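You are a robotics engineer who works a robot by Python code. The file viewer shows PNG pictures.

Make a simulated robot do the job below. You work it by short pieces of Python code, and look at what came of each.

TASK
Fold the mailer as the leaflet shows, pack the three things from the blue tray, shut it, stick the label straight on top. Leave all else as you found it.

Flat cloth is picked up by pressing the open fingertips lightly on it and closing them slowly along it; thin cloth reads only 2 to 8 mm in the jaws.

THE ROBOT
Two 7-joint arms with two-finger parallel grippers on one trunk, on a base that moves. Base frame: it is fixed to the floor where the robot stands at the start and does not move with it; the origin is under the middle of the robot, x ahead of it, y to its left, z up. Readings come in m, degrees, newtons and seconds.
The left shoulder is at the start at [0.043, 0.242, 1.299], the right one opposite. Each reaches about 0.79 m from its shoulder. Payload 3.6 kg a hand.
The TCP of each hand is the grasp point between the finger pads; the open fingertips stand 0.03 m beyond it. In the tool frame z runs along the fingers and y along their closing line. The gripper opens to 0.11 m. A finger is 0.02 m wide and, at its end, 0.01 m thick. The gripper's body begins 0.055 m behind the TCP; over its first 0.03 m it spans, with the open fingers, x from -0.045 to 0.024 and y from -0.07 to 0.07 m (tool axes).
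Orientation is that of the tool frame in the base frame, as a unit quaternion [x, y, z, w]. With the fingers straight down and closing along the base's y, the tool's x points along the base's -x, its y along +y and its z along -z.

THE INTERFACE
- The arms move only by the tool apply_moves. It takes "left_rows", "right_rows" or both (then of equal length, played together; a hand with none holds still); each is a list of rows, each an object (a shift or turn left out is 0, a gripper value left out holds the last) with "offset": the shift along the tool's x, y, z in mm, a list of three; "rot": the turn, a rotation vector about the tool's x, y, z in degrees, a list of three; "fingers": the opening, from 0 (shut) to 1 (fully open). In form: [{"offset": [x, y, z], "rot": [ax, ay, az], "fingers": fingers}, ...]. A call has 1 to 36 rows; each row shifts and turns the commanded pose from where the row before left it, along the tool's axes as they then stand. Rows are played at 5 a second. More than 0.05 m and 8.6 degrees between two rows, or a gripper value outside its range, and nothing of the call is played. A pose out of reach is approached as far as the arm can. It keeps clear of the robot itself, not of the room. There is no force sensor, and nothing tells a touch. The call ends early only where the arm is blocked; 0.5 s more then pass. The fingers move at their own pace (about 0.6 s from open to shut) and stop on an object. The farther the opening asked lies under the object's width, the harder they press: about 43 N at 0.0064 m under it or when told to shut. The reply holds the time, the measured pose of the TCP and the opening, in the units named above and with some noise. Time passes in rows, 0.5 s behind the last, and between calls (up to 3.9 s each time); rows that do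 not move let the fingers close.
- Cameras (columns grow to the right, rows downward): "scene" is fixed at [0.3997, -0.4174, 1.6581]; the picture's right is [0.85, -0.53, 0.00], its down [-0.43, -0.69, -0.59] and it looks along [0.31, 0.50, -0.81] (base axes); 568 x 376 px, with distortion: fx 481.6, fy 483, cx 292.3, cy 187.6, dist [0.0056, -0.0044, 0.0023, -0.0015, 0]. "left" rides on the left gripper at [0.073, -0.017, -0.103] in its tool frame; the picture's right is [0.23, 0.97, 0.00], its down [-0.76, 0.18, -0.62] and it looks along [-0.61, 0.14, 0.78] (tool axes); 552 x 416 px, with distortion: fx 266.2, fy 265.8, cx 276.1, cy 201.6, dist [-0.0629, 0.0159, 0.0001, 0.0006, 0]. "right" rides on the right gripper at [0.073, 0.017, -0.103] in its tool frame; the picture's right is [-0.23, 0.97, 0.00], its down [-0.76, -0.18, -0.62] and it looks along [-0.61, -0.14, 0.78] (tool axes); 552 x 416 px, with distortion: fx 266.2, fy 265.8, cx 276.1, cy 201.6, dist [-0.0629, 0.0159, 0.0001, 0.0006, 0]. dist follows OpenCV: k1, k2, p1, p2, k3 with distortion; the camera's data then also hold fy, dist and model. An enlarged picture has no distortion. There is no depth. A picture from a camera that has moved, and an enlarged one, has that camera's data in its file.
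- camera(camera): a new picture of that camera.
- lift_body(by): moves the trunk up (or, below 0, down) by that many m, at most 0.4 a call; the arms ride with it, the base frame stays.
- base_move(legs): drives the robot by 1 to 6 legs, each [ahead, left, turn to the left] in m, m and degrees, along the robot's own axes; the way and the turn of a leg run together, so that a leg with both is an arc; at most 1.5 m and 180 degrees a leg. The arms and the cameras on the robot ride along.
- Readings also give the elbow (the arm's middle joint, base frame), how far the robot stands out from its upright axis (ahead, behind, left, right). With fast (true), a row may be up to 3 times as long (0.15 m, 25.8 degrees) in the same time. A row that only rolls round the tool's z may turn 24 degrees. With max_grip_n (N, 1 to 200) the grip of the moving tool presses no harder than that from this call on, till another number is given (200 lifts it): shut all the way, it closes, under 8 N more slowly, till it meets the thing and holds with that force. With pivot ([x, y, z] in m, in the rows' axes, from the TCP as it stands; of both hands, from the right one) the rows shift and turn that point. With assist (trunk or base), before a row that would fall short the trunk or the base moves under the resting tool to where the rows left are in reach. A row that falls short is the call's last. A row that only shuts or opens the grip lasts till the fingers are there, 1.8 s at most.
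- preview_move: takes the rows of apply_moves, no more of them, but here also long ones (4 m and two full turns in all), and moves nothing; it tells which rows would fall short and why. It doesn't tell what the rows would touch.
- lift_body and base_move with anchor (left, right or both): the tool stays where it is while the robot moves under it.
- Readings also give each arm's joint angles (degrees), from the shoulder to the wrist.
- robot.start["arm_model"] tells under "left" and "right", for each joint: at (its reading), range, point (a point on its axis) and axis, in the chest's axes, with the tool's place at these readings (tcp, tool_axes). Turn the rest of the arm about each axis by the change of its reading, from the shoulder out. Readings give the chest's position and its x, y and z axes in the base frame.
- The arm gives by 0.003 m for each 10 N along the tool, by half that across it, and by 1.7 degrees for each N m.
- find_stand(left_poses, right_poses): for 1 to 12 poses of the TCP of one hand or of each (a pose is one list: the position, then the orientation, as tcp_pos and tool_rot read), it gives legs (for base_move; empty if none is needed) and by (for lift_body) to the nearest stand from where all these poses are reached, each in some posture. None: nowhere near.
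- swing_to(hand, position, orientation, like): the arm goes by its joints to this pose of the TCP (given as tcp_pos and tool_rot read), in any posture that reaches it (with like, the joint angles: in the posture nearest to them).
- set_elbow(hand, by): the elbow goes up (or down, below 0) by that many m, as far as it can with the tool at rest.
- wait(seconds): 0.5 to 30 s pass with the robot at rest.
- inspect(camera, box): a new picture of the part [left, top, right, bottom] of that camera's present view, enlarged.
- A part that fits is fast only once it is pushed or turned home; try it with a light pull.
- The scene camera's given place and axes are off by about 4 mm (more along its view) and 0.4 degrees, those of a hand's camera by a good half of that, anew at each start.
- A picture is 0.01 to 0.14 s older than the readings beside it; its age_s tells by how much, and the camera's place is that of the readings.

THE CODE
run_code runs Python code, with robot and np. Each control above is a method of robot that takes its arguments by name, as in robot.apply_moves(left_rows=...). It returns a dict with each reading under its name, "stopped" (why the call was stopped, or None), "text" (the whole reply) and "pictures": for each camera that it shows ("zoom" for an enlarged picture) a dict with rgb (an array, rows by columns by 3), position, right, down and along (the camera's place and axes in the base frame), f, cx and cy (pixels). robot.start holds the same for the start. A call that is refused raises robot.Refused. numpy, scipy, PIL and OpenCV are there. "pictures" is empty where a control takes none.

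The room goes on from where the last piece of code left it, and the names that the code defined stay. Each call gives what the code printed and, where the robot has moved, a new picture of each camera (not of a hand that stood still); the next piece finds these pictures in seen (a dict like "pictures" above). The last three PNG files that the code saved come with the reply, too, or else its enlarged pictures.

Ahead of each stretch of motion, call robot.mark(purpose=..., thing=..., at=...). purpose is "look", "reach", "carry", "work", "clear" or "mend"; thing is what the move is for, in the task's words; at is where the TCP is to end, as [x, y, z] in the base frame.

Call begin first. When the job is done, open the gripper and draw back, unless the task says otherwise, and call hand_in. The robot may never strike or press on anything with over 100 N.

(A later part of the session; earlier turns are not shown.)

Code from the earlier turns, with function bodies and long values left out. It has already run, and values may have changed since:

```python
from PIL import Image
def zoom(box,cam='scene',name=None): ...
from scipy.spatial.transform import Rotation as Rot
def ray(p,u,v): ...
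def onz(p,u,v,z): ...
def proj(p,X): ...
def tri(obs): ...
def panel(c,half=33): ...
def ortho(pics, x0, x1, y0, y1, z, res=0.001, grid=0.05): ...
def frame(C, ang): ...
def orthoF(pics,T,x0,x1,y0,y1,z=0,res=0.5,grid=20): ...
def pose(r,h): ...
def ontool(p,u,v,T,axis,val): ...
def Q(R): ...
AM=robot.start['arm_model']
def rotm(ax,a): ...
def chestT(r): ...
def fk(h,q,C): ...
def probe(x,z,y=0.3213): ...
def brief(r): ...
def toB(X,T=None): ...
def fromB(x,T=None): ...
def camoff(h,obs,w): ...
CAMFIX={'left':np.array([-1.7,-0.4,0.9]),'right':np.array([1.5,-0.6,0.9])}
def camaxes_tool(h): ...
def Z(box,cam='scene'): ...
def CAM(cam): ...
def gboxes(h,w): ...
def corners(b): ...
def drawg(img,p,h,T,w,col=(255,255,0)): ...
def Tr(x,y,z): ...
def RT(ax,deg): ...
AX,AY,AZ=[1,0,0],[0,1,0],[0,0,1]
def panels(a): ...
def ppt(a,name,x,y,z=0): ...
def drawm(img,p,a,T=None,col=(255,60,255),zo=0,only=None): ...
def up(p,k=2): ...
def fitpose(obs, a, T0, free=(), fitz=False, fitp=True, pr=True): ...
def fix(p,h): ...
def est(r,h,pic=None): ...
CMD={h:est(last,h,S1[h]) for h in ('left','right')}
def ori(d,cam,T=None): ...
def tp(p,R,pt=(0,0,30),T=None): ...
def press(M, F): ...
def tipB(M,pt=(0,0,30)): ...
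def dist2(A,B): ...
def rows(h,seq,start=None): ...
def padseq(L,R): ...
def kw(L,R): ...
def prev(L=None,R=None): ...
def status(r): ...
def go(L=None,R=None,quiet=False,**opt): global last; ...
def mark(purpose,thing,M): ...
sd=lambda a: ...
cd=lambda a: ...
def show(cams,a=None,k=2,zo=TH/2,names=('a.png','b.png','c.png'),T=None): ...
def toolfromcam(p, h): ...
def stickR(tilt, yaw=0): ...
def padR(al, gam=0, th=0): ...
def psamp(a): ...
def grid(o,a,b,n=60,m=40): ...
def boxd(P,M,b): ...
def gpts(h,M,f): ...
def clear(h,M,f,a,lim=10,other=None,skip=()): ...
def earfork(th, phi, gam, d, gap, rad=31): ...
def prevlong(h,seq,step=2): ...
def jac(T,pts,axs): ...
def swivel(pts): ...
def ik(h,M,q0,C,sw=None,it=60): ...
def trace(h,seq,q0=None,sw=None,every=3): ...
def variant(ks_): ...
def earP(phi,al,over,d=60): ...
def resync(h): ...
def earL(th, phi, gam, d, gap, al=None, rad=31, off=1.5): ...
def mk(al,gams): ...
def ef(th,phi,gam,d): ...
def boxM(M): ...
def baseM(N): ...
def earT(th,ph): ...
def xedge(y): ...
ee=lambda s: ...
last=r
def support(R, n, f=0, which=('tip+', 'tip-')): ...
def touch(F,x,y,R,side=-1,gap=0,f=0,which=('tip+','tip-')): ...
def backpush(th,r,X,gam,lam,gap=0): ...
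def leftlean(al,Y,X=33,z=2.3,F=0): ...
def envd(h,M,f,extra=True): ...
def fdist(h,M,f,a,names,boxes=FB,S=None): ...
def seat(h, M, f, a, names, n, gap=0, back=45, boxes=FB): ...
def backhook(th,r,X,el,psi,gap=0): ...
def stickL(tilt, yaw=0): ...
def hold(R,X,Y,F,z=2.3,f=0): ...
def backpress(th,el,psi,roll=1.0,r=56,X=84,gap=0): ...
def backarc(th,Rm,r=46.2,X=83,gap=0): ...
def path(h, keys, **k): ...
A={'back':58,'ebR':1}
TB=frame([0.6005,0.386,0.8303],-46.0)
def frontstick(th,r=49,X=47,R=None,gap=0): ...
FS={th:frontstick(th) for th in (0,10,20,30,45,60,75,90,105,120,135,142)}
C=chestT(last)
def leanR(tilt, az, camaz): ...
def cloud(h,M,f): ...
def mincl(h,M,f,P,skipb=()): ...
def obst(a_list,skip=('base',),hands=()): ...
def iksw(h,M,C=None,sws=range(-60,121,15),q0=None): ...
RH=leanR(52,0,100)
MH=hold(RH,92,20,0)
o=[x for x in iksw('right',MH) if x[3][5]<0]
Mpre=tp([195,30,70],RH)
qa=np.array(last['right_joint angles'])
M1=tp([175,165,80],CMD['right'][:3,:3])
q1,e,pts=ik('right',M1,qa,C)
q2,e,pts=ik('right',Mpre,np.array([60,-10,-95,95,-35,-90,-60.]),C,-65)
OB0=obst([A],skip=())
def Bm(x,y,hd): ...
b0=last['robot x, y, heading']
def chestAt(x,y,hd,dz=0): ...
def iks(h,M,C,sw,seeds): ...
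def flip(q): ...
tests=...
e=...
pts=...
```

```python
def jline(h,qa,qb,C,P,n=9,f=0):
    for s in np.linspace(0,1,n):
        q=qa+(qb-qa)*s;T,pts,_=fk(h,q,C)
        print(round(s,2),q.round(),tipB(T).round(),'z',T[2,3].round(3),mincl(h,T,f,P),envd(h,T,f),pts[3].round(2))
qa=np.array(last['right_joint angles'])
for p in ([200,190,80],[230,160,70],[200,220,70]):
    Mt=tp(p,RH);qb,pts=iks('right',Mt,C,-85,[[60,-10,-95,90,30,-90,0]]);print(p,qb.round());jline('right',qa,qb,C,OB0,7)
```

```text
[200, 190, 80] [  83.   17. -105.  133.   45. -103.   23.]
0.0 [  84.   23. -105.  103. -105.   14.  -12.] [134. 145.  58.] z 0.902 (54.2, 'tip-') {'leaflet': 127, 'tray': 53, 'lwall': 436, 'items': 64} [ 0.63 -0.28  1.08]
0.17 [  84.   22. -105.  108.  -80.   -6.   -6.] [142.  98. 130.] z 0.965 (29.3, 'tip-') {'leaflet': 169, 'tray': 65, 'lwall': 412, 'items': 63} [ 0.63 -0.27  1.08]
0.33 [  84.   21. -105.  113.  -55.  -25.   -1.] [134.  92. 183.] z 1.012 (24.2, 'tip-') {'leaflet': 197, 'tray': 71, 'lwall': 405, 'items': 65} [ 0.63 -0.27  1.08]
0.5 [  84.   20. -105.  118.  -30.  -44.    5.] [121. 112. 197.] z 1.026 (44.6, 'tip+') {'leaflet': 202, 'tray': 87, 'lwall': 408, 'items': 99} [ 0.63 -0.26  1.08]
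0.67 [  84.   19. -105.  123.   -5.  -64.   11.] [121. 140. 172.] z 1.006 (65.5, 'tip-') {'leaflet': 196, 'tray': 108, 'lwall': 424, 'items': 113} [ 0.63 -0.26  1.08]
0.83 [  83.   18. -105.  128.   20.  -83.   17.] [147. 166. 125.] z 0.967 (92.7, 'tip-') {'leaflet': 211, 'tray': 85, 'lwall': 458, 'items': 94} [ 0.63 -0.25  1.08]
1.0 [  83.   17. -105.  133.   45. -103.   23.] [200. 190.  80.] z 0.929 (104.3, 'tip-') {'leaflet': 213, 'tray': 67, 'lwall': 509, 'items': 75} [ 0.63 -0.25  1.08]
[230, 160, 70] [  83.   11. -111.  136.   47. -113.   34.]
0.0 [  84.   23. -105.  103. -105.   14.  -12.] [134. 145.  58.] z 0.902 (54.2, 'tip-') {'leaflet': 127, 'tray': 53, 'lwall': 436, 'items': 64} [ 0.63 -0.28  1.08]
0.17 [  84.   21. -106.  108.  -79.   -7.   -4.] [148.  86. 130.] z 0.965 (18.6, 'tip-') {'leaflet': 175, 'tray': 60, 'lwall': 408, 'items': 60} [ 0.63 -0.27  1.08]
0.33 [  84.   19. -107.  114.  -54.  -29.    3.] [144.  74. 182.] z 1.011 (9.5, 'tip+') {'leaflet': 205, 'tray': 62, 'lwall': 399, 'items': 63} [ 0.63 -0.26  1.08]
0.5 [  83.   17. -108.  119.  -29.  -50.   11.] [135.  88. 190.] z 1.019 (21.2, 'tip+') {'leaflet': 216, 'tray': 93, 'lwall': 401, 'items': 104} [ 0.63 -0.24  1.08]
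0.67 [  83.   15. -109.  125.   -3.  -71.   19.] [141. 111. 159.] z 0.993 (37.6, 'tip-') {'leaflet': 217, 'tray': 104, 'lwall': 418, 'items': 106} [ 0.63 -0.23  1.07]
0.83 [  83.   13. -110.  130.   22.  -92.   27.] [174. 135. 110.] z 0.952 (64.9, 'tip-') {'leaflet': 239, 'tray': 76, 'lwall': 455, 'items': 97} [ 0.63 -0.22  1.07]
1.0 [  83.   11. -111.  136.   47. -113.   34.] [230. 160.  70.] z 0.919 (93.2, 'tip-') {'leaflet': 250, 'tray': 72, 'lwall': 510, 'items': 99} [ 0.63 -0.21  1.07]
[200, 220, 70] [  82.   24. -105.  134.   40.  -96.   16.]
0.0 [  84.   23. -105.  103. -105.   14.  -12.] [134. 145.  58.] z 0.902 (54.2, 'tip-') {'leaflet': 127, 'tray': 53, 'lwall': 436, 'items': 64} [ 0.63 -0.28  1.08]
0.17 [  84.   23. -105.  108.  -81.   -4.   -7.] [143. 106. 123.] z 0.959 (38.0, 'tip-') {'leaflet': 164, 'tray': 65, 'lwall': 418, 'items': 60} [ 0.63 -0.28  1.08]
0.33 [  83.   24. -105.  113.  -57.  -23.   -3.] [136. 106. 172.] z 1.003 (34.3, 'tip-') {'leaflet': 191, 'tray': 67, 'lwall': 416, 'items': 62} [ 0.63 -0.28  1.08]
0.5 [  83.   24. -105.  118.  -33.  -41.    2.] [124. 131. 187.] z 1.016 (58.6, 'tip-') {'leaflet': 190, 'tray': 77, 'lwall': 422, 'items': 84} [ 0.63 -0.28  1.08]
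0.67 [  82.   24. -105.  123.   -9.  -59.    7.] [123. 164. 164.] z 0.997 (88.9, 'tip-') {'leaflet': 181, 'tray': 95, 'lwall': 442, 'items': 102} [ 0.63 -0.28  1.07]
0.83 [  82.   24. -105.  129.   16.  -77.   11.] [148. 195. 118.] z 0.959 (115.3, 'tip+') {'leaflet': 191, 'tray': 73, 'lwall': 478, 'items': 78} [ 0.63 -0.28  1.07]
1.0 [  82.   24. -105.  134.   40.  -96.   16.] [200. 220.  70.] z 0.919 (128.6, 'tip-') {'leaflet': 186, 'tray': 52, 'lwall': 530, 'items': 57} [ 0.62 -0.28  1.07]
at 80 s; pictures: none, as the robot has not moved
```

```python
bb=np.array(last['robot x, y, heading']);hd=bb[2]
def leg(b,a,l): return np.array([b[0]+a*cd(b[2])-l*sd(b[2]),b[1]+a*sd(b[2])+l*cd(b[2]),b[2]])
b1=leg(bb,-0.125,0.0);b2=leg(b1,0,0.07);print(b1,b2)
for b in [bb+(b1-bb)*s for s in (0.2,0.4,0.6,0.8,1)]+[b1+(b2-b1)*s for s in (0.33,0.66,1)]:
    Cc=chestAt(*b);T=fk('right',qa,Cc)[0];print(b.round(3),tipB(T).round(),mincl('right',T,0,OB0),envd('right',T,0))
for p in ([170,20,60],[190,10,60],[150,15,45]):
    Mt=tp(p,RH);qb,pts=iks('right',Mt,Cc,-85,[[60,-10,-95,90,30,-90,0]]);print(p,qb.round());jline('right',qa,qb,Cc,OB0,9)
```

```text
[ 0.0798 -0.0393 11.2   ] [ 0.0662  0.0294 11.2   ]
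[ 0.178 -0.02  11.2  ] [155. 132.  58.] (38.4, 'tip-') {'leaflet': 148, 'tray': 53, 'lwall': 442, 'items': 64}
[ 0.153 -0.025 11.2  ] [176. 118.  58.] (34.1, 'tip-') {'leaflet': 169, 'tray': 52, 'lwall': 447, 'items': 63}
[ 0.129 -0.03  11.2  ] [197. 105.  58.] (36.8, 'tip+') {'leaflet': 191, 'tray': 51, 'lwall': 453, 'items': 62}
[ 0.104 -0.034 11.2  ] [218.  91.  58.] (50.7, 'tip+') {'leaflet': 212, 'tray': 51, 'lwall': 459, 'items': 65}
[ 0.08  -0.039 11.2  ] [239.  77.  58.] (50.8, 'tip-') {'leaflet': 235, 'tray': 52, 'lwall': 464, 'items': 66}
[ 0.075 -0.017 11.2  ] [226.  58.  58.] (47.7, 'tip-') {'leaflet': 239, 'tray': 63, 'lwall': 442, 'items': 67}
[ 0.071  0.006 11.2  ] [214.  39.  58.] (47.7, 'tip+') {'leaflet': 244, 'tray': 69, 'lwall': 419, 'items': 72}
[ 0.066  0.029 11.2  ] [201.  19.  58.] (47.7, 'tip+') {'leaflet': 250, 'tray': 71, 'lwall': 396, 'items': 83}
[170, 20, 60] [  83.    4. -103.  109.   43.  -89.   13.]
0.0 [  84.   23. -105.  103. -105.   14.  -12.] [201.  19.  58.] z 0.902 (47.7, 'tip+') {'leaflet': 250, 'tray': 71, 'lwall': 396, 'items': 83} [ 0.49 -0.23  1.08]
0.12 [  84.   21. -104.  104.  -86.    1.   -9.] [195. -19. 104.] z 0.943 (40.0, 'rail') {'leaflet': 273, 'tray': 75, 'lwall': 368, 'items': 92} [ 0.49 -0.22  1.08]
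0.25 [  84.   18. -104.  104.  -68.  -12.   -6.] [181. -37. 145.] z 0.978 (31.1, 'rail') {'leaflet': 299, 'tray': 86, 'lwall': 347, 'items': 109} [ 0.49 -0.21  1.08]
0.38 [  84.   16. -104.  105.  -49.  -25.   -3.] [160. -38. 171.] z 1.002 (26.6, 'rail') {'leaflet': 305, 'tray': 113, 'lwall': 334, 'items': 139} [ 0.49 -0.19  1.08]
0.5 [  83.   14. -104.  106.  -31.  -37.    0.] [140. -28. 178.] z 1.008 (26.9, 'rail') {'leaflet': 313, 'tray': 134, 'lwall': 324, 'items': 153} [ 0.49 -0.18  1.08]
0.62 [  83.   11. -103.  107.  -12.  -50.    3.] [126. -14. 164.] z 0.997 (34.8, 'rail') {'leaflet': 306, 'tray': 141, 'lwall': 321, 'items': 163} [ 0.49 -0.17  1.07]
0.75 [  83.    9. -103.  107.    6.  -63.    7.] [124.   1. 135.] z 0.972 (38.4, 'fin+') {'leaflet': 301, 'tray': 145, 'lwall': 328, 'items': 171} [ 0.49 -0.15  1.07]
0.88 [  83.    6. -103.  108.   25.  -76.   10.] [139.  12.  97.] z 0.94 (38.9, 'fin-') {'leaflet': 308, 'tray': 136, 'lwall': 344, 'items': 162} [ 0.49 -0.14  1.07]
1.0 [  83.    4. -103.  109.   43.  -89.   13.] [170.  20.  60.] z 0.909 (49.9, 'tip+') {'leaflet': 326, 'tray': 128, 'lwall': 370, 'items': 159} [ 0.48 -0.13  1.07]
[190, 10, 60] [  83.    3. -104.  113.   44.  -93.   17.]
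0.0 [  84.   23. -105.  103. -105.   14.  -12.] [201.  19.  58.] z 0.902 (47.7, 'tip+') {'leaflet': 250, 'tray': 71, 'lwall': 396, 'items': 83} [ 0.49 -0.23  1.08]
0.12 [  84.   21. -105.  104.  -86.    0.   -9.] [198. -23. 106.] z 0.944 (40.5, 'rail') {'leaflet': 275, 'tray': 75, 'lwall': 367, 'items': 93} [ 0.49 -0.22  1.08]
0.25 [  84.   18. -104.  105.  -68.  -13.   -5.] [186. -43. 148.] z 0.981 (34.7, 'rail') {'leaflet': 304, 'tray': 89, 'lwall': 347, 'items': 114} [ 0.49 -0.21  1.08]
0.38 [  84.   16. -104.  107.  -49.  -26.   -1.] [168. -45. 174.] z 1.004 (33.7, 'rail') {'leaflet': 311, 'tray': 119, 'lwall': 334, 'items': 144} [ 0.49 -0.19  1.08]
0.5 [  83.   13. -104.  108.  -30.  -40.    3.] [149. -36. 180.] z 1.01 (37.2, 'rail') {'leaflet': 320, 'tray': 139, 'lwall': 325, 'items': 156} [ 0.49 -0.18  1.08]
0.62 [  83.   11. -104.  109.  -12.  -53.    6.] [137. -23. 165.] z 0.998 (48.1, 'rail') {'leaflet': 315, 'tray': 145, 'lwall': 323, 'items': 170} [ 0.49 -0.17  1.07]
0.75 [  83.    8. -104.  110.    7.  -67.   10.] [139. -10. 135.] z 0.972 (52.5, 'fin+') {'leaflet': 313, 'tray': 150, 'lwall': 331, 'items': 173} [ 0.49 -0.15  1.07]
0.88 [  83.    6. -104.  111.   26.  -80.   14.] [157.   1.  96.] z 0.94 (52.7, 'tip-') {'leaflet': 323, 'tray': 137, 'lwall': 349, 'items': 166} [ 0.49 -0.14  1.07]
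1.0 [  83.    3. -104.  113.   44.  -93.   17.] [190.  10.  60.] z 0.909 (49.9, 'tip+') {'leaflet': 345, 'tray': 136, 'lwall': 377, 'items': 169} [ 0.48 -0.12  1.07]
[150, 15, 45] [  82.    1. -103.  103.   41.  -84.   10.]
0.0 [  84.   23. -105.  103. -105.   14.  -12.] [201.  19.  58.] z 0.902 (47.7, 'tip+') {'leaflet': 250, 'tray': 71, 'lwall': 396, 'items': 83} [ 0.49 -0.23  1.08]
0.12 [  84.   21. -104.  103.  -87.    2.   -9.] [193. -18.  99.] z 0.938 (38.6, 'rail') {'leaflet': 270, 'tray': 72, 'lwall': 367, 'items': 89} [ 0.49 -0.22  1.08]
0.25 [  83.   18. -104.  103.  -68.  -11.   -7.] [176. -36. 136.] z 0.97 (27.0, 'rail') {'leaflet': 295, 'tray': 81, 'lwall': 345, 'items': 104} [ 0.49 -0.2   1.08]
0.38 [  83.   15. -104.  103.  -50.  -23.   -4.] [153. -38. 159.] z 0.99 (19.7, 'rail') {'leaflet': 299, 'tray': 105, 'lwall': 329, 'items': 132} [ 0.49 -0.19  1.07]
0.5 [  83.   12. -104.  103.  -32.  -35.   -1.] [131. -29. 164.] z 0.995 (17.5, 'rail') {'leaflet': 306, 'tray': 126, 'lwall': 316, 'items': 146} [ 0.49 -0.17  1.07]
0.62 [  82.   10. -104.  103.  -14.  -47.    2.] [114. -16. 151.] z 0.984 (23.8, 'rail') {'leaflet': 299, 'tray': 133, 'lwall': 312, 'items': 155} [ 0.49 -0.16  1.07]
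0.75 [  82.    7. -104.  103.    4.  -59.    5.] [110.  -2. 121.] z 0.959 (34.5, 'rail') {'leaflet': 293, 'tray': 138, 'lwall': 316, 'items': 168} [ 0.49 -0.14  1.07]
0.88 [  82.    4. -103.  103.   23.  -72.    8.] [122.   9.  83.] z 0.927 (37.1, 'rail') {'leaflet': 298, 'tray': 134, 'lwall': 329, 'items': 160} [ 0.48 -0.13  1.07]
1.0 [  82.    1. -103.  103.   41.  -84.   10.] [150.  15.  45.] z 0.894 (34.8, 'tip+') {'leaflet': 315, 'tray': 124, 'lwall': 352, 'items': 156} [ 0.48 -0.12  1.07]
at 80 s; pictures: none, as the robot has not moved
```

```python
mark('reach','mailer base (to hold it down)',MH)
r=robot.base_move(legs=[[-0.125,0,0],[0,0.07,0]],anchor='left');last=r
print(r['text'][:300]);resync('left');resync('right');status(r);print(r['robot x, y, heading'])
C=chestT(last);qa=np.array(last['right_joint angles'])
Mt=tp([170,20,58],RH);qb,pts=iks('right',Mt,C,-85,[[60,-10,-95,90,30,-90,0]]);jline('right',qa,qb,C,OB0,9)
pp=show(['scene'],A)
```

```text
clock: 84.4
left_tcp_pos: [0.4662, 0.438, 0.8157]
left_tool_rot: [0.161, 0.884, -0.074, 0.432]
left_width: 0.0
left_joint angles: [-3.3, 44.0, 0.0, 110.2, 76.0, -50.5, -12.9]
left_elbow: [0.0349, 0.4838, 0.9436]
right_tcp_pos: [0.472, 0.2007, 0.9027]
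right_tool_rot: [0.566, 0.646, 0.339, -0.384]
rig
left tip [  50.4 -109.2  -33.3] aim [  50.  -109.5  -33.2] drot [0. 0. 0.] w 0.0 elbow [0.0349, 0.4838, 0.9436] q [-3.3, 44.0, 0.0, 110.2, 76.0, -50.5, -12.9]
right tip [206.   23.   57.6] aim [205.5  22.3  57.4] drot [-0. -0. -0.] w 0.0002 elbow [0.489, -0.239, 1.0843] q [84.1, 23.3, -104.9, 102.9, -104.1, 13.7, -12.8]
t 84.4 stopped None chest [0.1263, 0.033, 1.1715] out [0.5, 0.326, 0.531, 0.403]
[0.0668, 0.0212, 11.1]
0.0 [  84.   23. -105.  103. -104.   14.  -13.] [207.  23.  57.] z 0.902 (47.2, 'tip+') {'leaflet': 250, 'tray': 69, 'lwall': 403, 'items': 80} [ 0.49 -0.24  1.08]
0.12 [  84.   21. -105.  103.  -86.    1.  -10.] [200. -15. 102.] z 0.941 (46.5, 'rail') {'leaflet': 273, 'tray': 73, 'lwall': 374, 'items': 91} [ 0.49 -0.23  1.08]
0.25 [  84.   18. -104.  104.  -67.  -12.   -7.] [184. -32. 142.] z 0.976 (36.2, 'rail') {'leaflet': 300, 'tray': 85, 'lwall': 353, 'items': 109} [ 0.49 -0.21  1.08]
0.38 [  83.   16. -104.  105.  -49.  -24.   -3.] [163. -34. 168.] z 0.999 (30.4, 'rail') {'leaflet': 305, 'tray': 112, 'lwall': 339, 'items': 138} [ 0.49 -0.2   1.08]
0.5 [  83.   13. -104.  105.  -31.  -37.   -0.] [142. -25. 175.] z 1.005 (29.9, 'rail') {'leaflet': 311, 'tray': 133, 'lwall': 327, 'items': 152} [ 0.49 -0.18  1.08]
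0.62 [  83.   10. -104.  106.  -12.  -50.    3.] [128. -11. 161.] z 0.994 (37.1, 'rail') {'leaflet': 304, 'tray': 139, 'lwall': 324, 'items': 162} [ 0.49 -0.17  1.07]
0.75 [  83.    8. -103.  106.    6.  -62.    6.] [126.   3. 132.] z 0.97 (37.0, 'fin+') {'leaflet': 299, 'tray': 143, 'lwall': 330, 'items': 168} [ 0.49 -0.16  1.07]
0.88 [  83.    5. -103.  107.   24.  -75.    9.] [140.  13.  95.] z 0.938 (38.5, 'fin-') {'leaflet': 306, 'tray': 134, 'lwall': 345, 'items': 160} [ 0.48 -0.14  1.07]
1.0 [  82.    3. -103.  107.   43.  -88.   12.] [170.  20.  58.] z 0.907 (47.9, 'tip+') {'leaflet': 326, 'tray': 127, 'lwall': 370, 'items': 158} [ 0.48 -0.13  1.07]
at 84 s; pictures: scene, right, left, a.png
```

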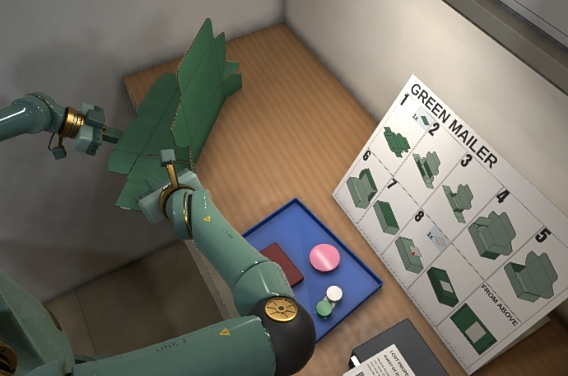

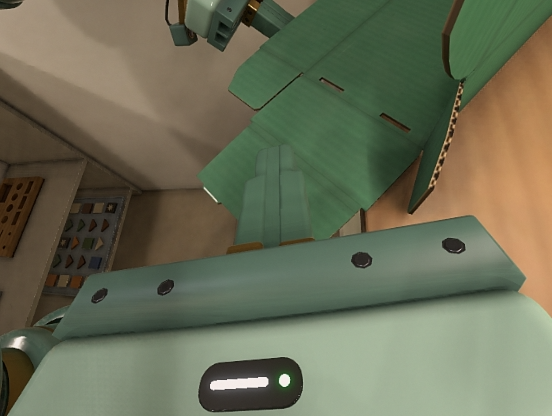

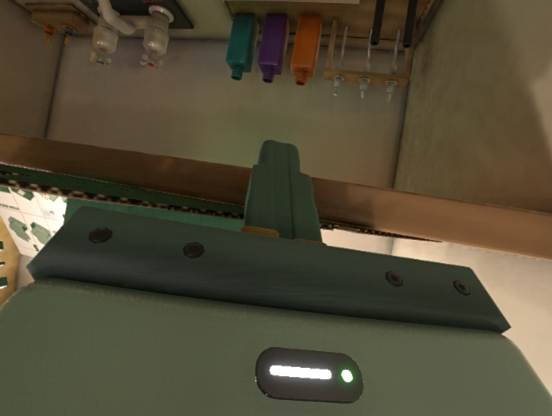

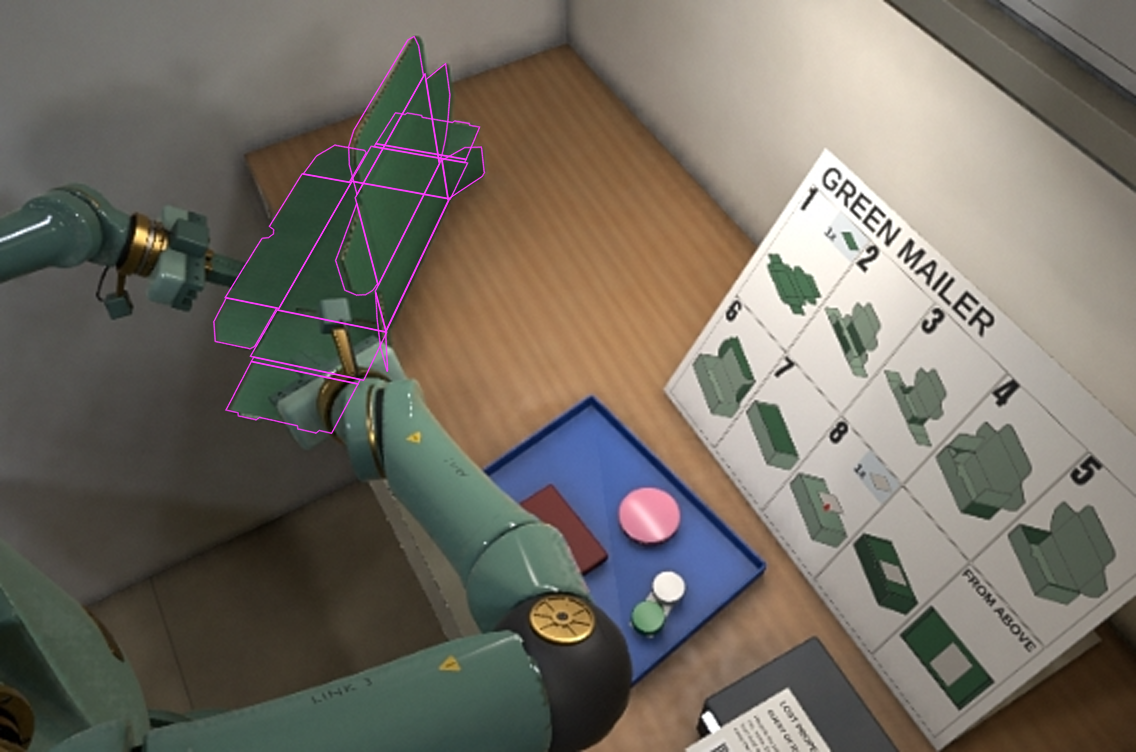

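```python
z1=Z([170,0,290,130]);pp=show(['right',z1],A)
```

```text
at 84 s; pictures: a.png, b.png
```

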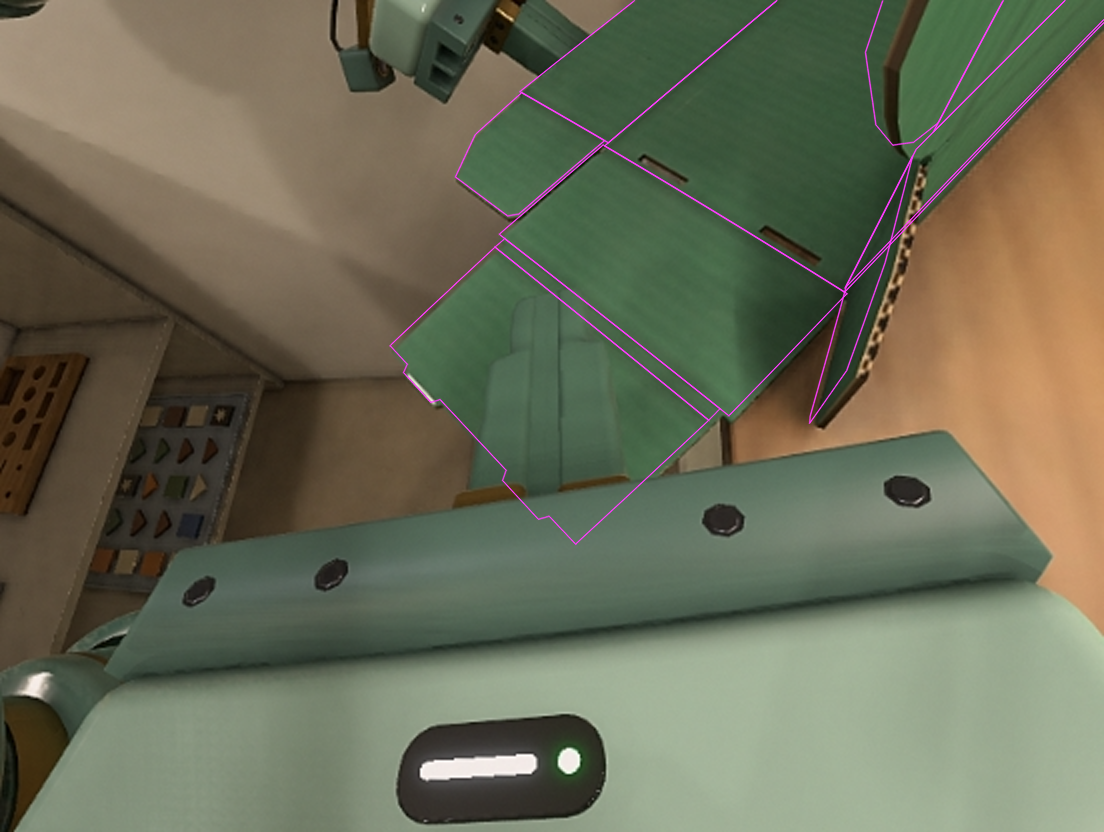

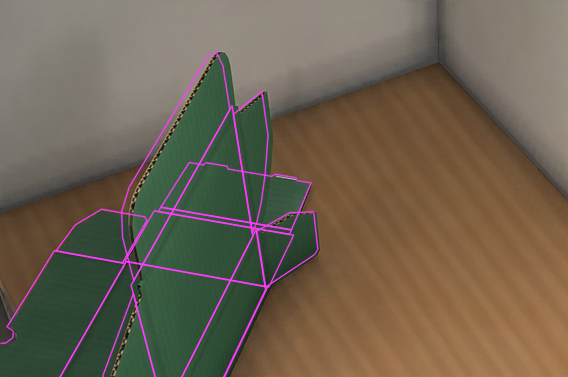

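```python
A['back']=88.5
def swing(h,M,q):
    global last
    r=robot.swing_to(hand=h,position=[float(x) for x in M[:3,3]],orientation=[float(x) for x in Rot.from_matrix(M[:3,:3]).as_quat()],like=[float(x) for x in q]);last=r
    CMD[h]=M.copy();return r
MHp=hold(RH,92,18,27)
mark('reach','mailer base (to hold it down)',MHp)
r=swing('right',Mt,qb);status(r)
if r['stopped'] is None and dist2(est(r,'right'),Mt)[0]<4:
    M0=hold(RH,92,18,0);Mu=M0.copy();Mu[2,3]+=0.012
    r=go(R=path('right',[(Mu,0,3),(M0,0,1),(MHp,0,2)]))
```

```text
left tip [  49.7 -109.8  -32.9] aim [  50.  -109.5  -33.2] drot [-0.  0.  0.] w 0.0 elbow [0.0367, 0.483, 0.9447] q [-3.2, 44.0, -0.1, 110.1, 76.0, -50.4, -13.1]
right tip [170.   19.9  57.6] aim [170.  20.  58.] drot [ 0.  -0.   0.1] w 0.0002 elbow [0.4804, -0.1264, 1.0786] q [83.6, 2.6, -104.2, 107.4, 42.8, -86.7, 13.4]
t 87.8 stopped None chest [0.1257, 0.0347, 1.1724] out [0.5, 0.326, 0.531, 0.302]
left tip [  50.6 -110.5  -32.9] aim [  50.  -109.5  -33.2] drot [ 0.   0.1 -0. ] w 0.0 elbow [0.0345, 0.484, 0.9414] q [-3.3, 44.1, 0.0, 110.2, 76.0, -50.4, -12.9]
right tip [84.1 25.1  9.4] aim [82.9 26.1  5.8] drot [-0.1  0.3  0.1] w 0.0002 elbow [0.4646, -0.0858, 1.0661] q [81.5, -5.9, -107.0, 80.5, 36.2, -64.2, 2.4]
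t 89.2 stopped None chest [0.1251, 0.0339, 1.1714] out [0.544, 0.326, 0.532, 0.301]
at 89 s; pictures: scene, right
```

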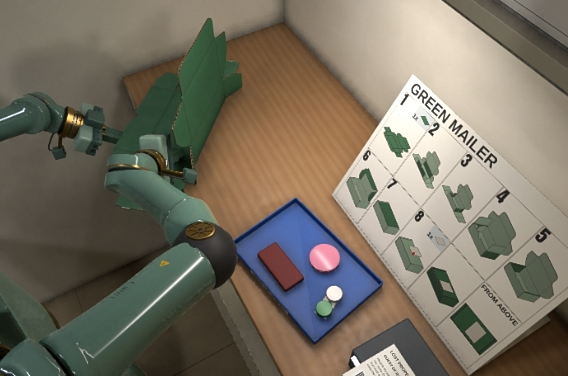

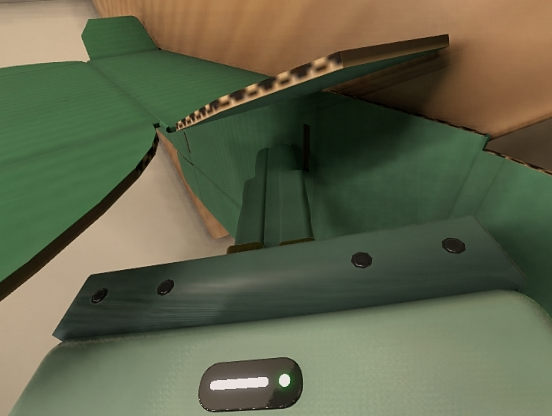

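```python
MHp2=MHp.copy();MHp2[2,3]-=0.002
Ls=path('left',[(CMD['left'].copy(),0,1)]+[(FS[t_],0,1) for t_ in (10,20,30,45,60,75,90,105,120,135)])
Rs=path('right',[(MHp2,0,1)])
for t_ in (90,120,135): print(clear('right',MHp2,0,{**A,'front':t_},lim=15,other=('left',FS[t_],0),skip=('base',)))
mark('work','mailer front wall (fold up)',FS[135])
r=go(Ls,Rs)
z1=Z([90,60,260,220]);pp=show([z1,'left','right'],{**A,'front':135})
```

```text
{'tip+|table': -5.3, 'tip+|oR': 4.5, 'fin+|table': 7.5, 'fin+|oR': 5.5, 'tip-|table': 2.5, 'tip-|oR': 14.4, 'rail|table': 6.3, 'rail|oR': 13.3, 'rail|sR': 8.6, 'rail|iR': 4.4, 'body|iR': 13.8, 'wrist|dR': 14.9}
{'tip+|table': -5.3, 'tip+|oR': 4.5, 'fin+|table': 7.5, 'fin+|oR': 5.5, 'tip-|table': 2.5, 'tip-|oR': 14.4, 'rail|table': 6.3, 'rail|oR': 13.3, 'rail|sR': 8.6, 'rail|iR': 4.4, 'body|iR': 13.8, 'wrist|dR': 14.9}
{'tip+|table': -5.3, 'tip+|oR': 4.5, 'fin+|table': 7.5, 'fin+|oR': 5.5, 'tip-|table': 2.5, 'tip-|oR': 14.4, 'rail|table': 6.3, 'rail|oR': 13.3, 'rail|sR': 8.6, 'rail|iR': 4.4, 'body|iR': 13.8, 'wrist|dR': 14.9}
left tip [ 50.2 -43.8  35.9] aim [ 49.7 -39.8  32.8] drot [-0.2  0.2  0.3] w 0.0 elbow [0.0941, 0.4944, 0.9408] q [11.4, 43.9, -8.7, 117.3, 68.4, -63.4, 10.2]
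right tip [84.  25.6  8.4] aim [82.9 26.1  3.8] drot [0.1 0.7 0. ] w 0.0002 elbow [0.4624, -0.0847, 1.0647] q [81.2, -5.9, -107.2, 80.0, 35.3, -63.7, 2.5]
t 91.9 stopped None chest [0.1234, 0.0338, 1.1728] out [0.545, 0.326, 0.532, 0.3]
at 92 s; pictures: scene, left, a.png, b.png, c.png
```

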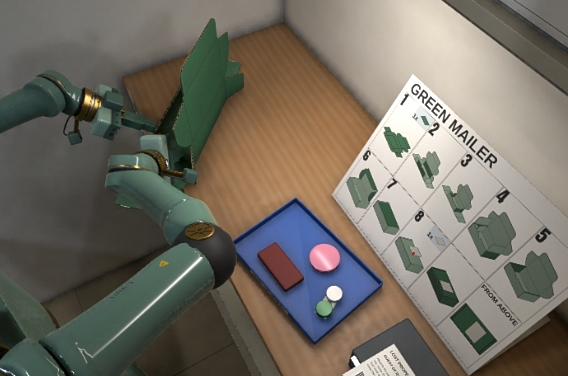

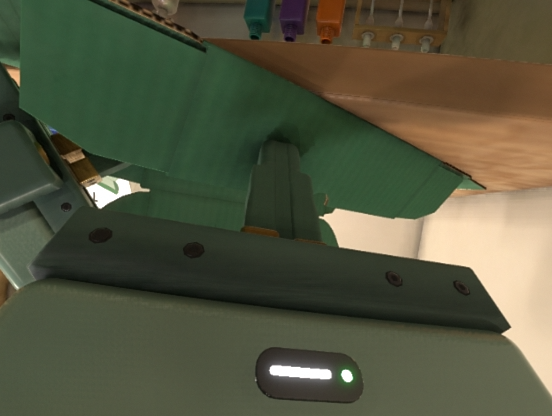

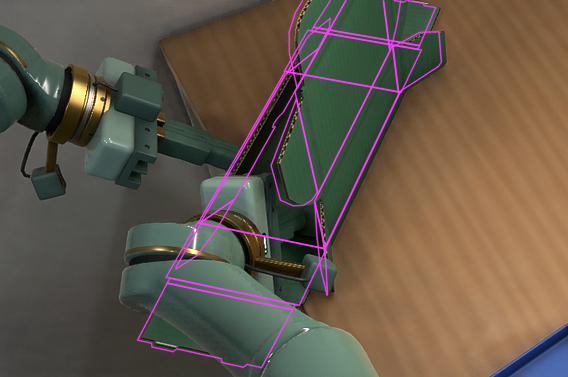

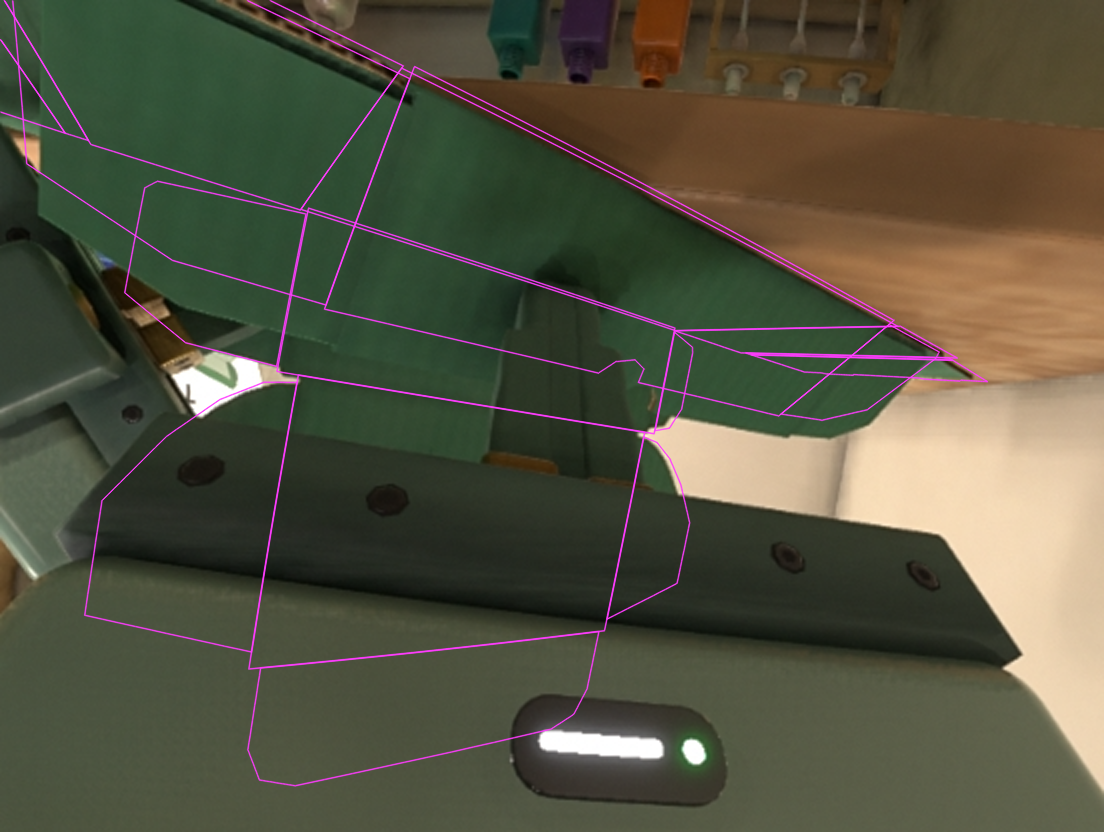

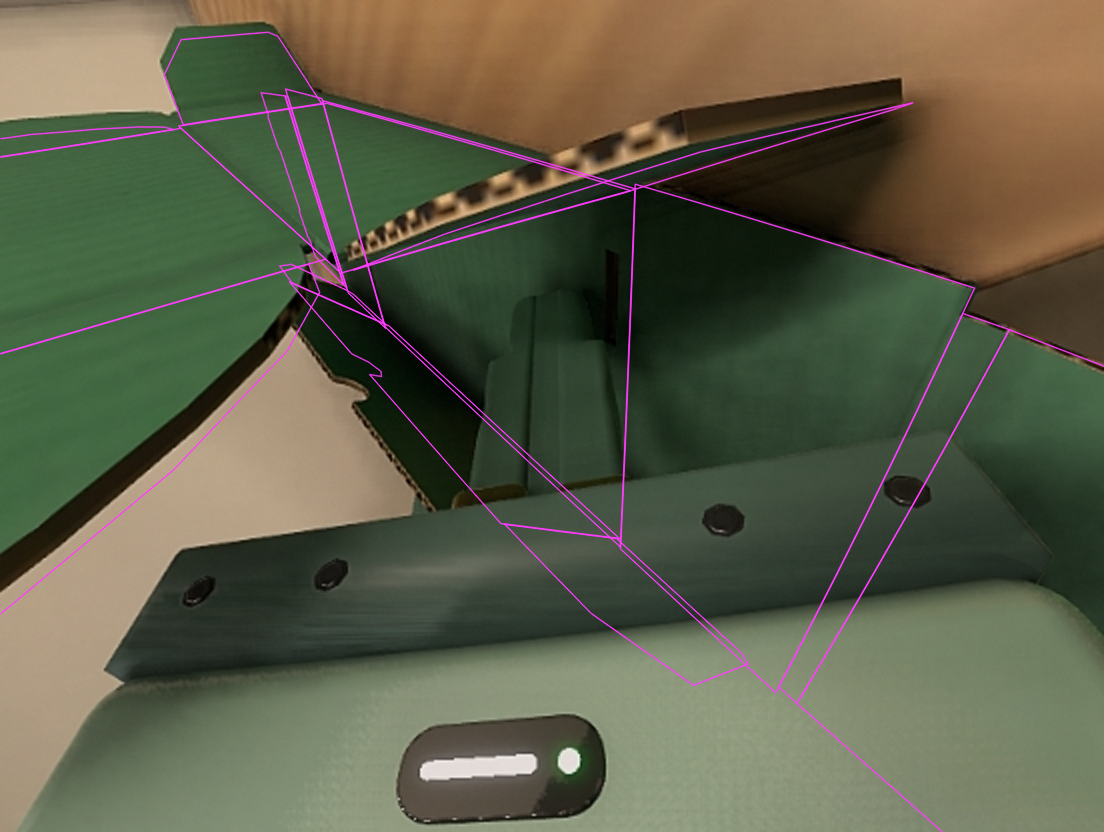

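```python
pl,pr=pp[1],pp[2]
obs=[(pl,335,346,'front',105,-65.5,-1.15),(pr,366,402,'front',10,-65.5,0),(pr,335,378,'front',-10,-65.5,0),(pl,788,437,'front',-105,-65.5,-1.15),(pl,40,215,'efR',60,-47,-1.15),(pl,175,304,'efR',35,-61.5,-1.15),(pl,828,437,'efL',-35,-61.5,-1.15),(pl,870,425,'efL',-60,-47,-1.15)]
T_,a_=fitpose(obs,{**A,'front':125},TB,free=['front','efR','efL'],fitp=False)
T_,a_=fitpose(obs,{**A,'front':125},TB,free=['front','efR','efL'],fitp=True)
za=Z([100,0,300,150],'left');zb=Z([380,120,520,230],'left');show([za,zb],a_)
```

```text
d [0. 0. 0. 0.] C [0.6005 0.386  0.8303] ang -46.0 {'front': np.float64(126.2), 'efR': np.float64(-8.8), 'efL': np.float64(2.7)} res [-2.4 -2.  -3.3 -1.3  2.2 -0.6  2.3 -1.3 -7.2 -1.2 -2.6 -0.3  2.7 -1.4
  2.4 -3.3]
d [ 0.74  1.79 -2.85 -0.  ] C [0.6012 0.3878 0.8303] ang -48.85 {'front': np.float64(125.4), 'efR': np.float64(-9.9), 'efL': np.float64(-1.4)} res [ 2.1 -0.9 -4.4 -1.1  1.1 -1.   0.4 -1.  -4.6 -1.   1.   0.8  0.6  0.3
  0.1 -0.6]
at 92 s; pictures: a.png, b.png
```

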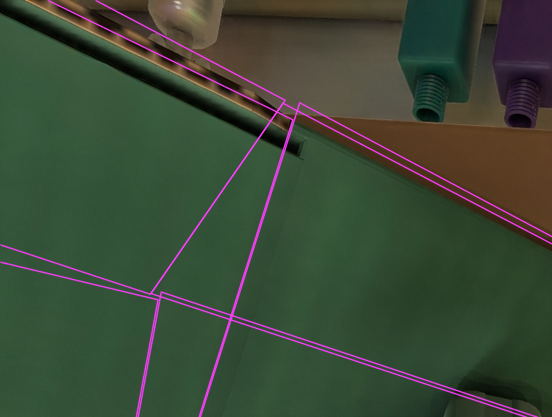

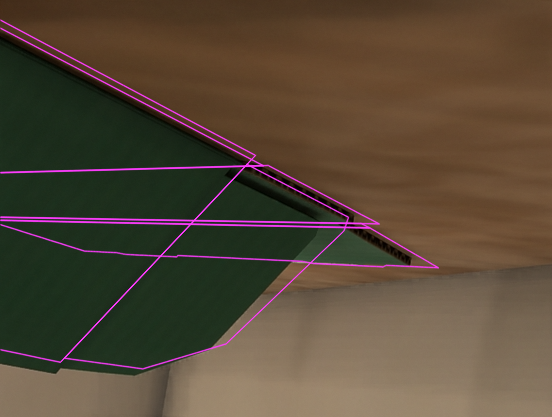

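```python
def now(h,n=3):
    Ts=[toolfromcam(robot.camera(camera=h)['pictures'][h],h) for _ in range(n)]
    E=np.eye(4);E[:3,3]=np.mean([T[:3,3] for T in Ts],0);E[:3,:3]=Rot.from_matrix([T[:3,:3] for T in Ts]).mean().as_matrix();return E
for h in ('left','right'):
    E=now(h);print(h,tipB(E).round(1),tipB(CMD[h]).round(1),(E[:3,:3].T@(CMD[h][:3,3]-E[:3,3])*1000).round(1))
za=Z([0,60,140,230],'left');Image.fromarray(za['rgb']).save('a.png')
```

```text
left [ 49.  -43.3  33.7] [ 49.7 -39.8  32.8] [-1.1 -1.9  2.8]
right [84.5 22.   7.9] [82.9 26.1  3.8] [3.6 2.6 3.7]
at 92 s; pictures: a.png
```

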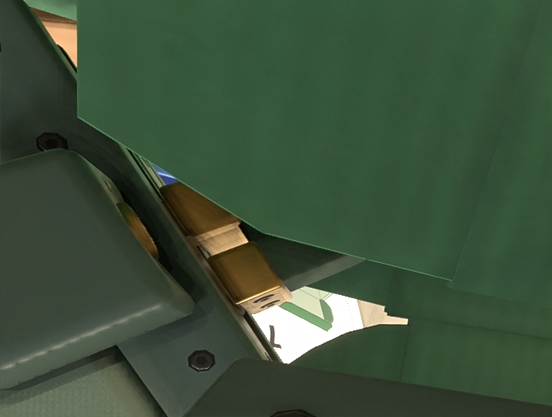

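```python
def now(h,n=4):
    Ts=[toolfromcam(CAM(h),h) for _ in range(n)]
    E=np.eye(4);E[:3,3]=np.mean([T[:3,3] for T in Ts],0);E[:3,:3]=Rot.from_matrix([T[:3,:3] for T in Ts]).mean().as_matrix();return E
for h in ('left','right'):
    E=now(h);print(h,tipB(E).round(1),tipB(CMD[h]).round(1),(E[:3,:3].T@(CMD[h][:3,3]-E[:3,3])*1000).round(1))
print(CAMFIX)
```

```text
left [ 49.1 -42.5  35.3] [ 49.7 -39.8  32.8] [ 0.6 -1.5  3.3]
right [84.3 23.4  8.9] [82.9 26.1  3.8] [2.1 3.2 4.2]
{'left': array([-1.7, -0.4, -0.5]), 'right': array([ 1.5, -0.6, -0.5])}
at 92 s; pictures: none, as the robot has not moved
```

```python
A['front']=90
C=chestT(last);ql=np.array(last['left_joint angles']);rgl=np.array(AM['left']['range']);print(rgl.T)
OB1=obst([A,{**A,'front':97,'back':93}],skip=('base',))
for X,Y in ((-30,0),(-45,-5),(-60,0)):
  for tilt,az in ((0,0),(12,270),(15,230),(20,200)):
    for ca in (270,285):
        R=leanR(tilt,az,ca);M=hold(R,X,Y,0);q,e,pts=ik('left',M,ql,C)
        print(X,Y,tilt,az,ca,mincl('left',M,0,OB1),q.round(),round(e,4),pts[3].round(2),envd('left',M,0)['lwall'])
```

```text
[[ -66.  -23. -147.    2. -164. -164. -172.]
 [ 170.  147.  147.  144.  164.  164.  172.]]
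-30 0 0 0 270 (10.7, 'dark') [  69.   24.  -47.   57.   91. -119.    3.] 0.0 [0.33 0.43 1.04] 139
-30 0 0 0 285 (4.4, 'wrist') [  68.   23.  -45.   57.   90. -120.   18.] 0.0 [0.33 0.43 1.03] 142
-30 0 12 270 270 (23.0, 'dark') [  64.   28.  -42.   64.   92. -109.   -2.] 0.0 [0.31 0.45 1.02] 108
-30 0 12 270 285 (16.3, 'dark') [  63.   28.  -40.   64.   91. -110.   13.] 0.0 [0.31 0.45 1.02] 112
-30 0 15 230 270 (21.9, 'dark') [  69.   26.  -44.   53.  102. -115.   -5.] 0.0 [0.33 0.44 1.04] 86
-30 0 15 230 285 (14.0, 'dark') [  69.   24.  -42.   51.  101. -115.   10.] 0.0 [0.33 0.43 1.04] 88
-30 0 20 200 270 (14.1, 'dark') [  83.   11.  -48.   11.  103. -116.  -22.] 0.0002 [0.39 0.37 1.1 ] 72
-30 0 20 200 285 (10.7, 'rail') [  80.   15.  -46.   22.  105. -120.   -0.] 0.0 [0.37 0.39 1.09] 70
-45 -5 0 0 270 (15.7, 'dark') [  70.   23.  -46.   52.   89. -117.   -1.] 0.0 [0.34 0.43 1.04] 125
-45 -5 0 0 285 (9.5, 'wrist') [  70.   22.  -45.   52.   88. -118.   14.] 0.0 [0.34 0.42 1.04] 128
-45 -5 12 270 270 (25.5, 'rail') [  65.   28.  -42.   59.   91. -108.   -6.] 0.0 [0.32 0.45 1.03] 93
-45 -5 12 270 285 (14.6, 'rail') [  65.   27.  -40.   60.   90. -109.    9.] 0.0 [0.32 0.45 1.03] 98
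-45 -5 15 230 270 (22.5, 'rail') [  71.   24.  -43.   46.  101. -114.   -9.] 0.0 [0.34 0.43 1.05] 72
-45 -5 15 230 285 (10.6, 'rail') [  71.   23.  -42.   44.   99. -114.    5.] 0.0001 [0.34 0.43 1.05] 75
-45 -5 20 200 270 (19.2, 'dark') [  84.   10.  -24.    7.   78. -116.  -26.] 0.0291 [0.37 0.39 1.08] 58
-45 -5 20 200 285 (6.2, 'rail') [  84.   10.  -22.    8.   77. -117.  -11.] 0.0223 [0.37 0.39 1.08] 56
-60 0 0 0 270 (10.7, 'dark') [  74.   19.  -46.   42.   86. -113.   -8.] 0.0 [0.35 0.41 1.06] 117
-60 0 0 0 285 (4.4, 'wrist') [  73.   19.  -44.   42.   85. -114.    7.] 0.0 [0.35 0.41 1.06] 121
-60 0 12 270 270 (23.0, 'dark') [  68.   25.  -41.   52.   89. -106.  -11.] 0.0 [0.33 0.44 1.04] 86
-60 0 12 270 285 (16.3, 'dark') [  68.   24.  -40.   52.   88. -107.    4.] 0.0 [0.33 0.43 1.04] 91
-60 0 15 230 270 (21.8, 'dark') [  75.   20.  -43.   34.   97. -111.  -16.] 0.0 [0.36 0.42 1.07] 65
-60 0 15 230 285 (14.0, 'dark') [  76.   19.  -42.   31.   96. -110.   -4.] 0.0001 [0.36 0.41 1.07] 67
-60 0 20 200 270 (14.1, 'dark') [  85.   10.  -25.    6.   77. -115.  -27.] 0.0635 [0.37 0.39 1.09] 51
-60 0 20 200 285 (11.5, 'rail') [  85.   11.  -23.    7.   76. -116.  -12.] 0.0569 [0.37 0.39 1.08] 49
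at 92 s; pictures: none, as the robot has not moved
```

```python
Mrel=frontstick(70,r=56)
mark('clear','mailer front wall',Mrel)
r=go(path('left',[(FS[120],0,1),(FS[105],0,1),(frontstick(88,r=52),0,1),(Mrel,0,1)]))
pp=show(['left','right'],A)
```

```text
left tip [ 51.8 -93.2  46.9] aim [ 49.7 -93.   44.3] drot [-0.   0.   0.1] w 0.0 elbow [0.0521, 0.5139, 0.9696] q [1.4, 51.1, 1.1, 120.5, 76.7, -59.3, 5.3]
right tip [83.8 25.5  8.3] aim [82.9 26.1  3.8] drot [-0.   0.7  0.2] w 0.0002 elbow [0.4639, -0.084, 1.0666] q [81.4, -5.9, -107.0, 80.3, 35.5, -63.9, 2.5]
t 93.2 stopped None chest [0.125, 0.0331, 1.1705] out [0.546, 0.326, 0.562, 0.301]
at 93 s; pictures: scene, left, a.png, b.png
```

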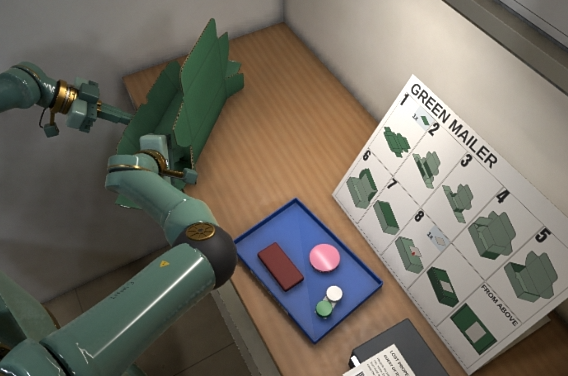

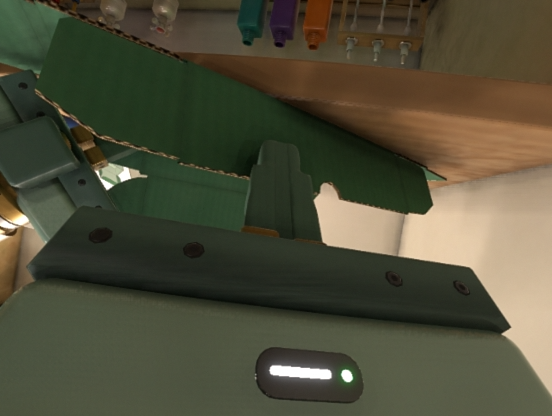

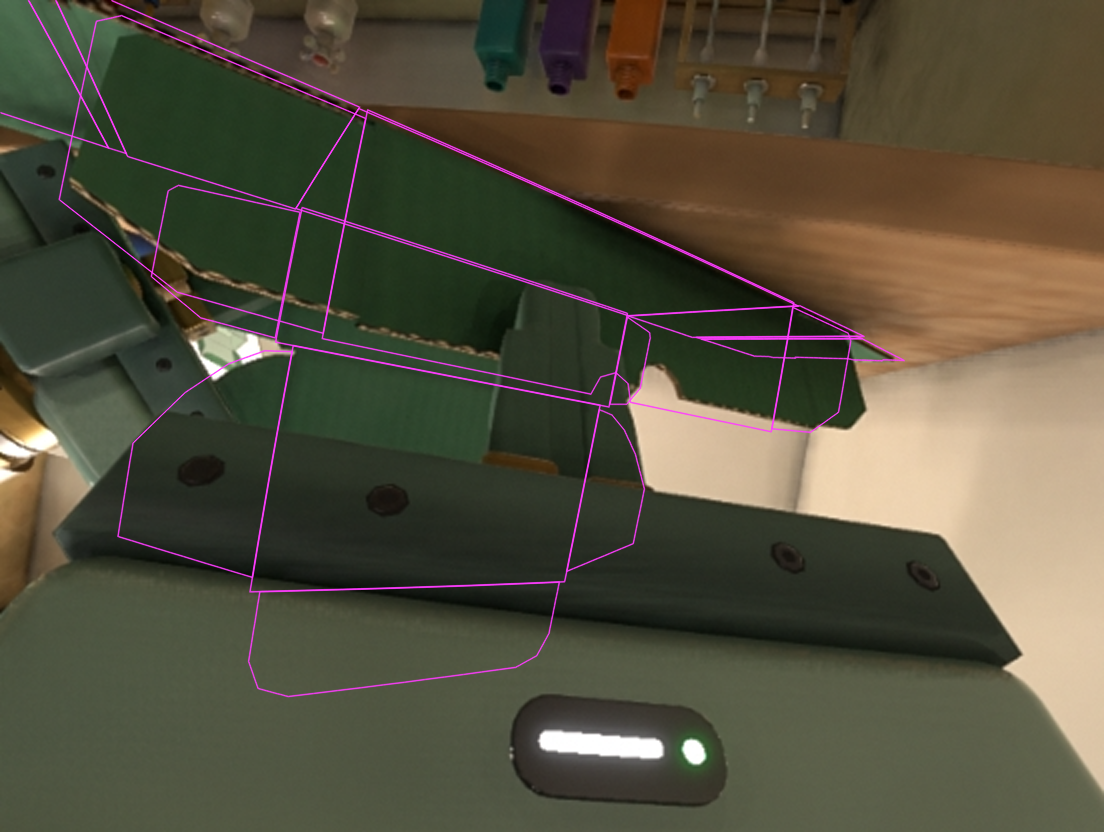

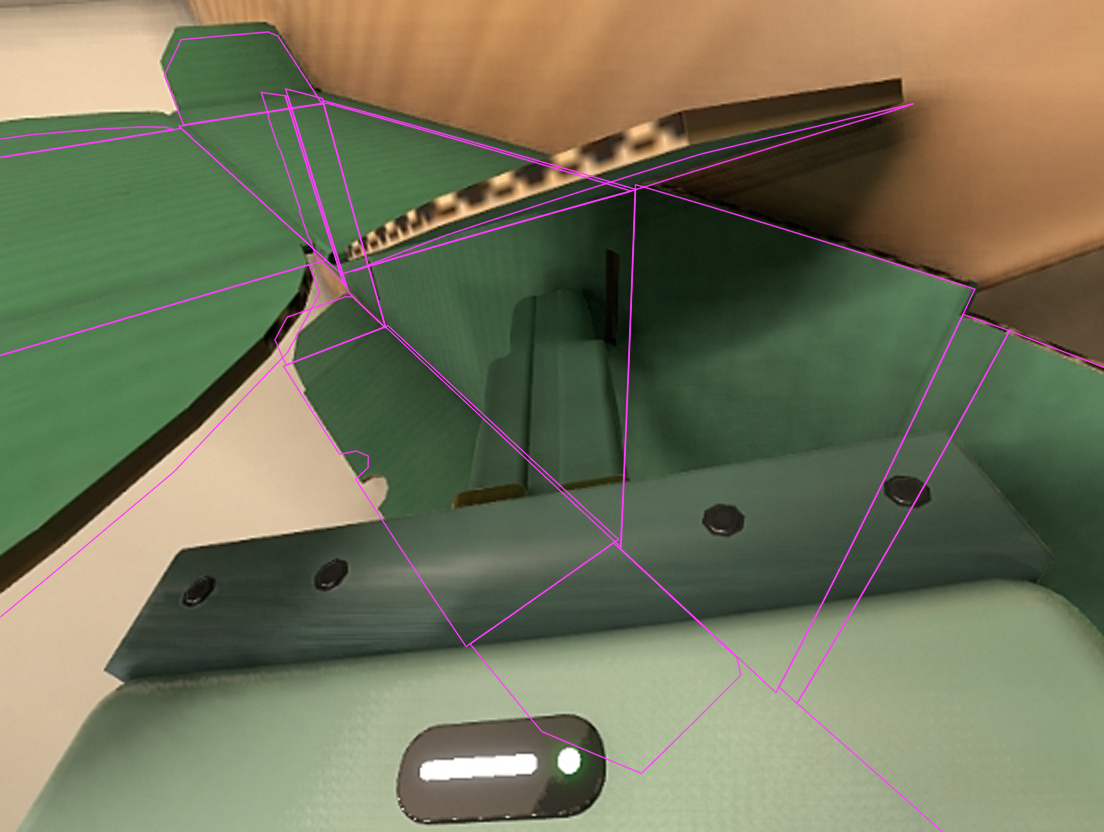

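```python
pl,pr=pp
obs=[(pl,358,322,'front',105,-65.5,0),(pl,680,398,'front',-10,-65.5,0),(pl,655,365,'front',0,-55.5,0),(pl,72,178,'efR',60,-47,0),(pl,185,268,'efR',35,-61.5,0),(pl,866,410,'efL',-60,-47,0),(pl,850,429,'efL',-35,-61.5,0),(pr,362,482,'front',-10,-65.5,0),(pr,303,392,'front',-105,-65.5,1.15)]
T_,a_=fitpose(obs,{**A,'front':70},TB,free=['front','efR','efL'],fitp=False)
E=now('left');print(tipB(E).round(1),tipB(CMD['left']).round(1),fdist('left',E,0,a_,['front']))
za=Z([200,100,360,220],'left');show([za],a_)
```

```text
d [0. 0. 0. 0.] C [0.6005 0.386  0.8303] ang -46.0 {'front': np.float64(69.4), 'efR': np.float64(7.4), 'efL': np.float64(2.3)} res [-3.6 -0.5 -1.  -0.5  0.   0.  -4.4  1.7 -2.   1.3  0.1  0.5  0.3  1.
  0.2  1.7  0.   1.5]
[ 50.5 -93.1  47.5] [ 49.7 -93.   44.3] 0.1379435150569841
at 93 s; pictures: a.png
```

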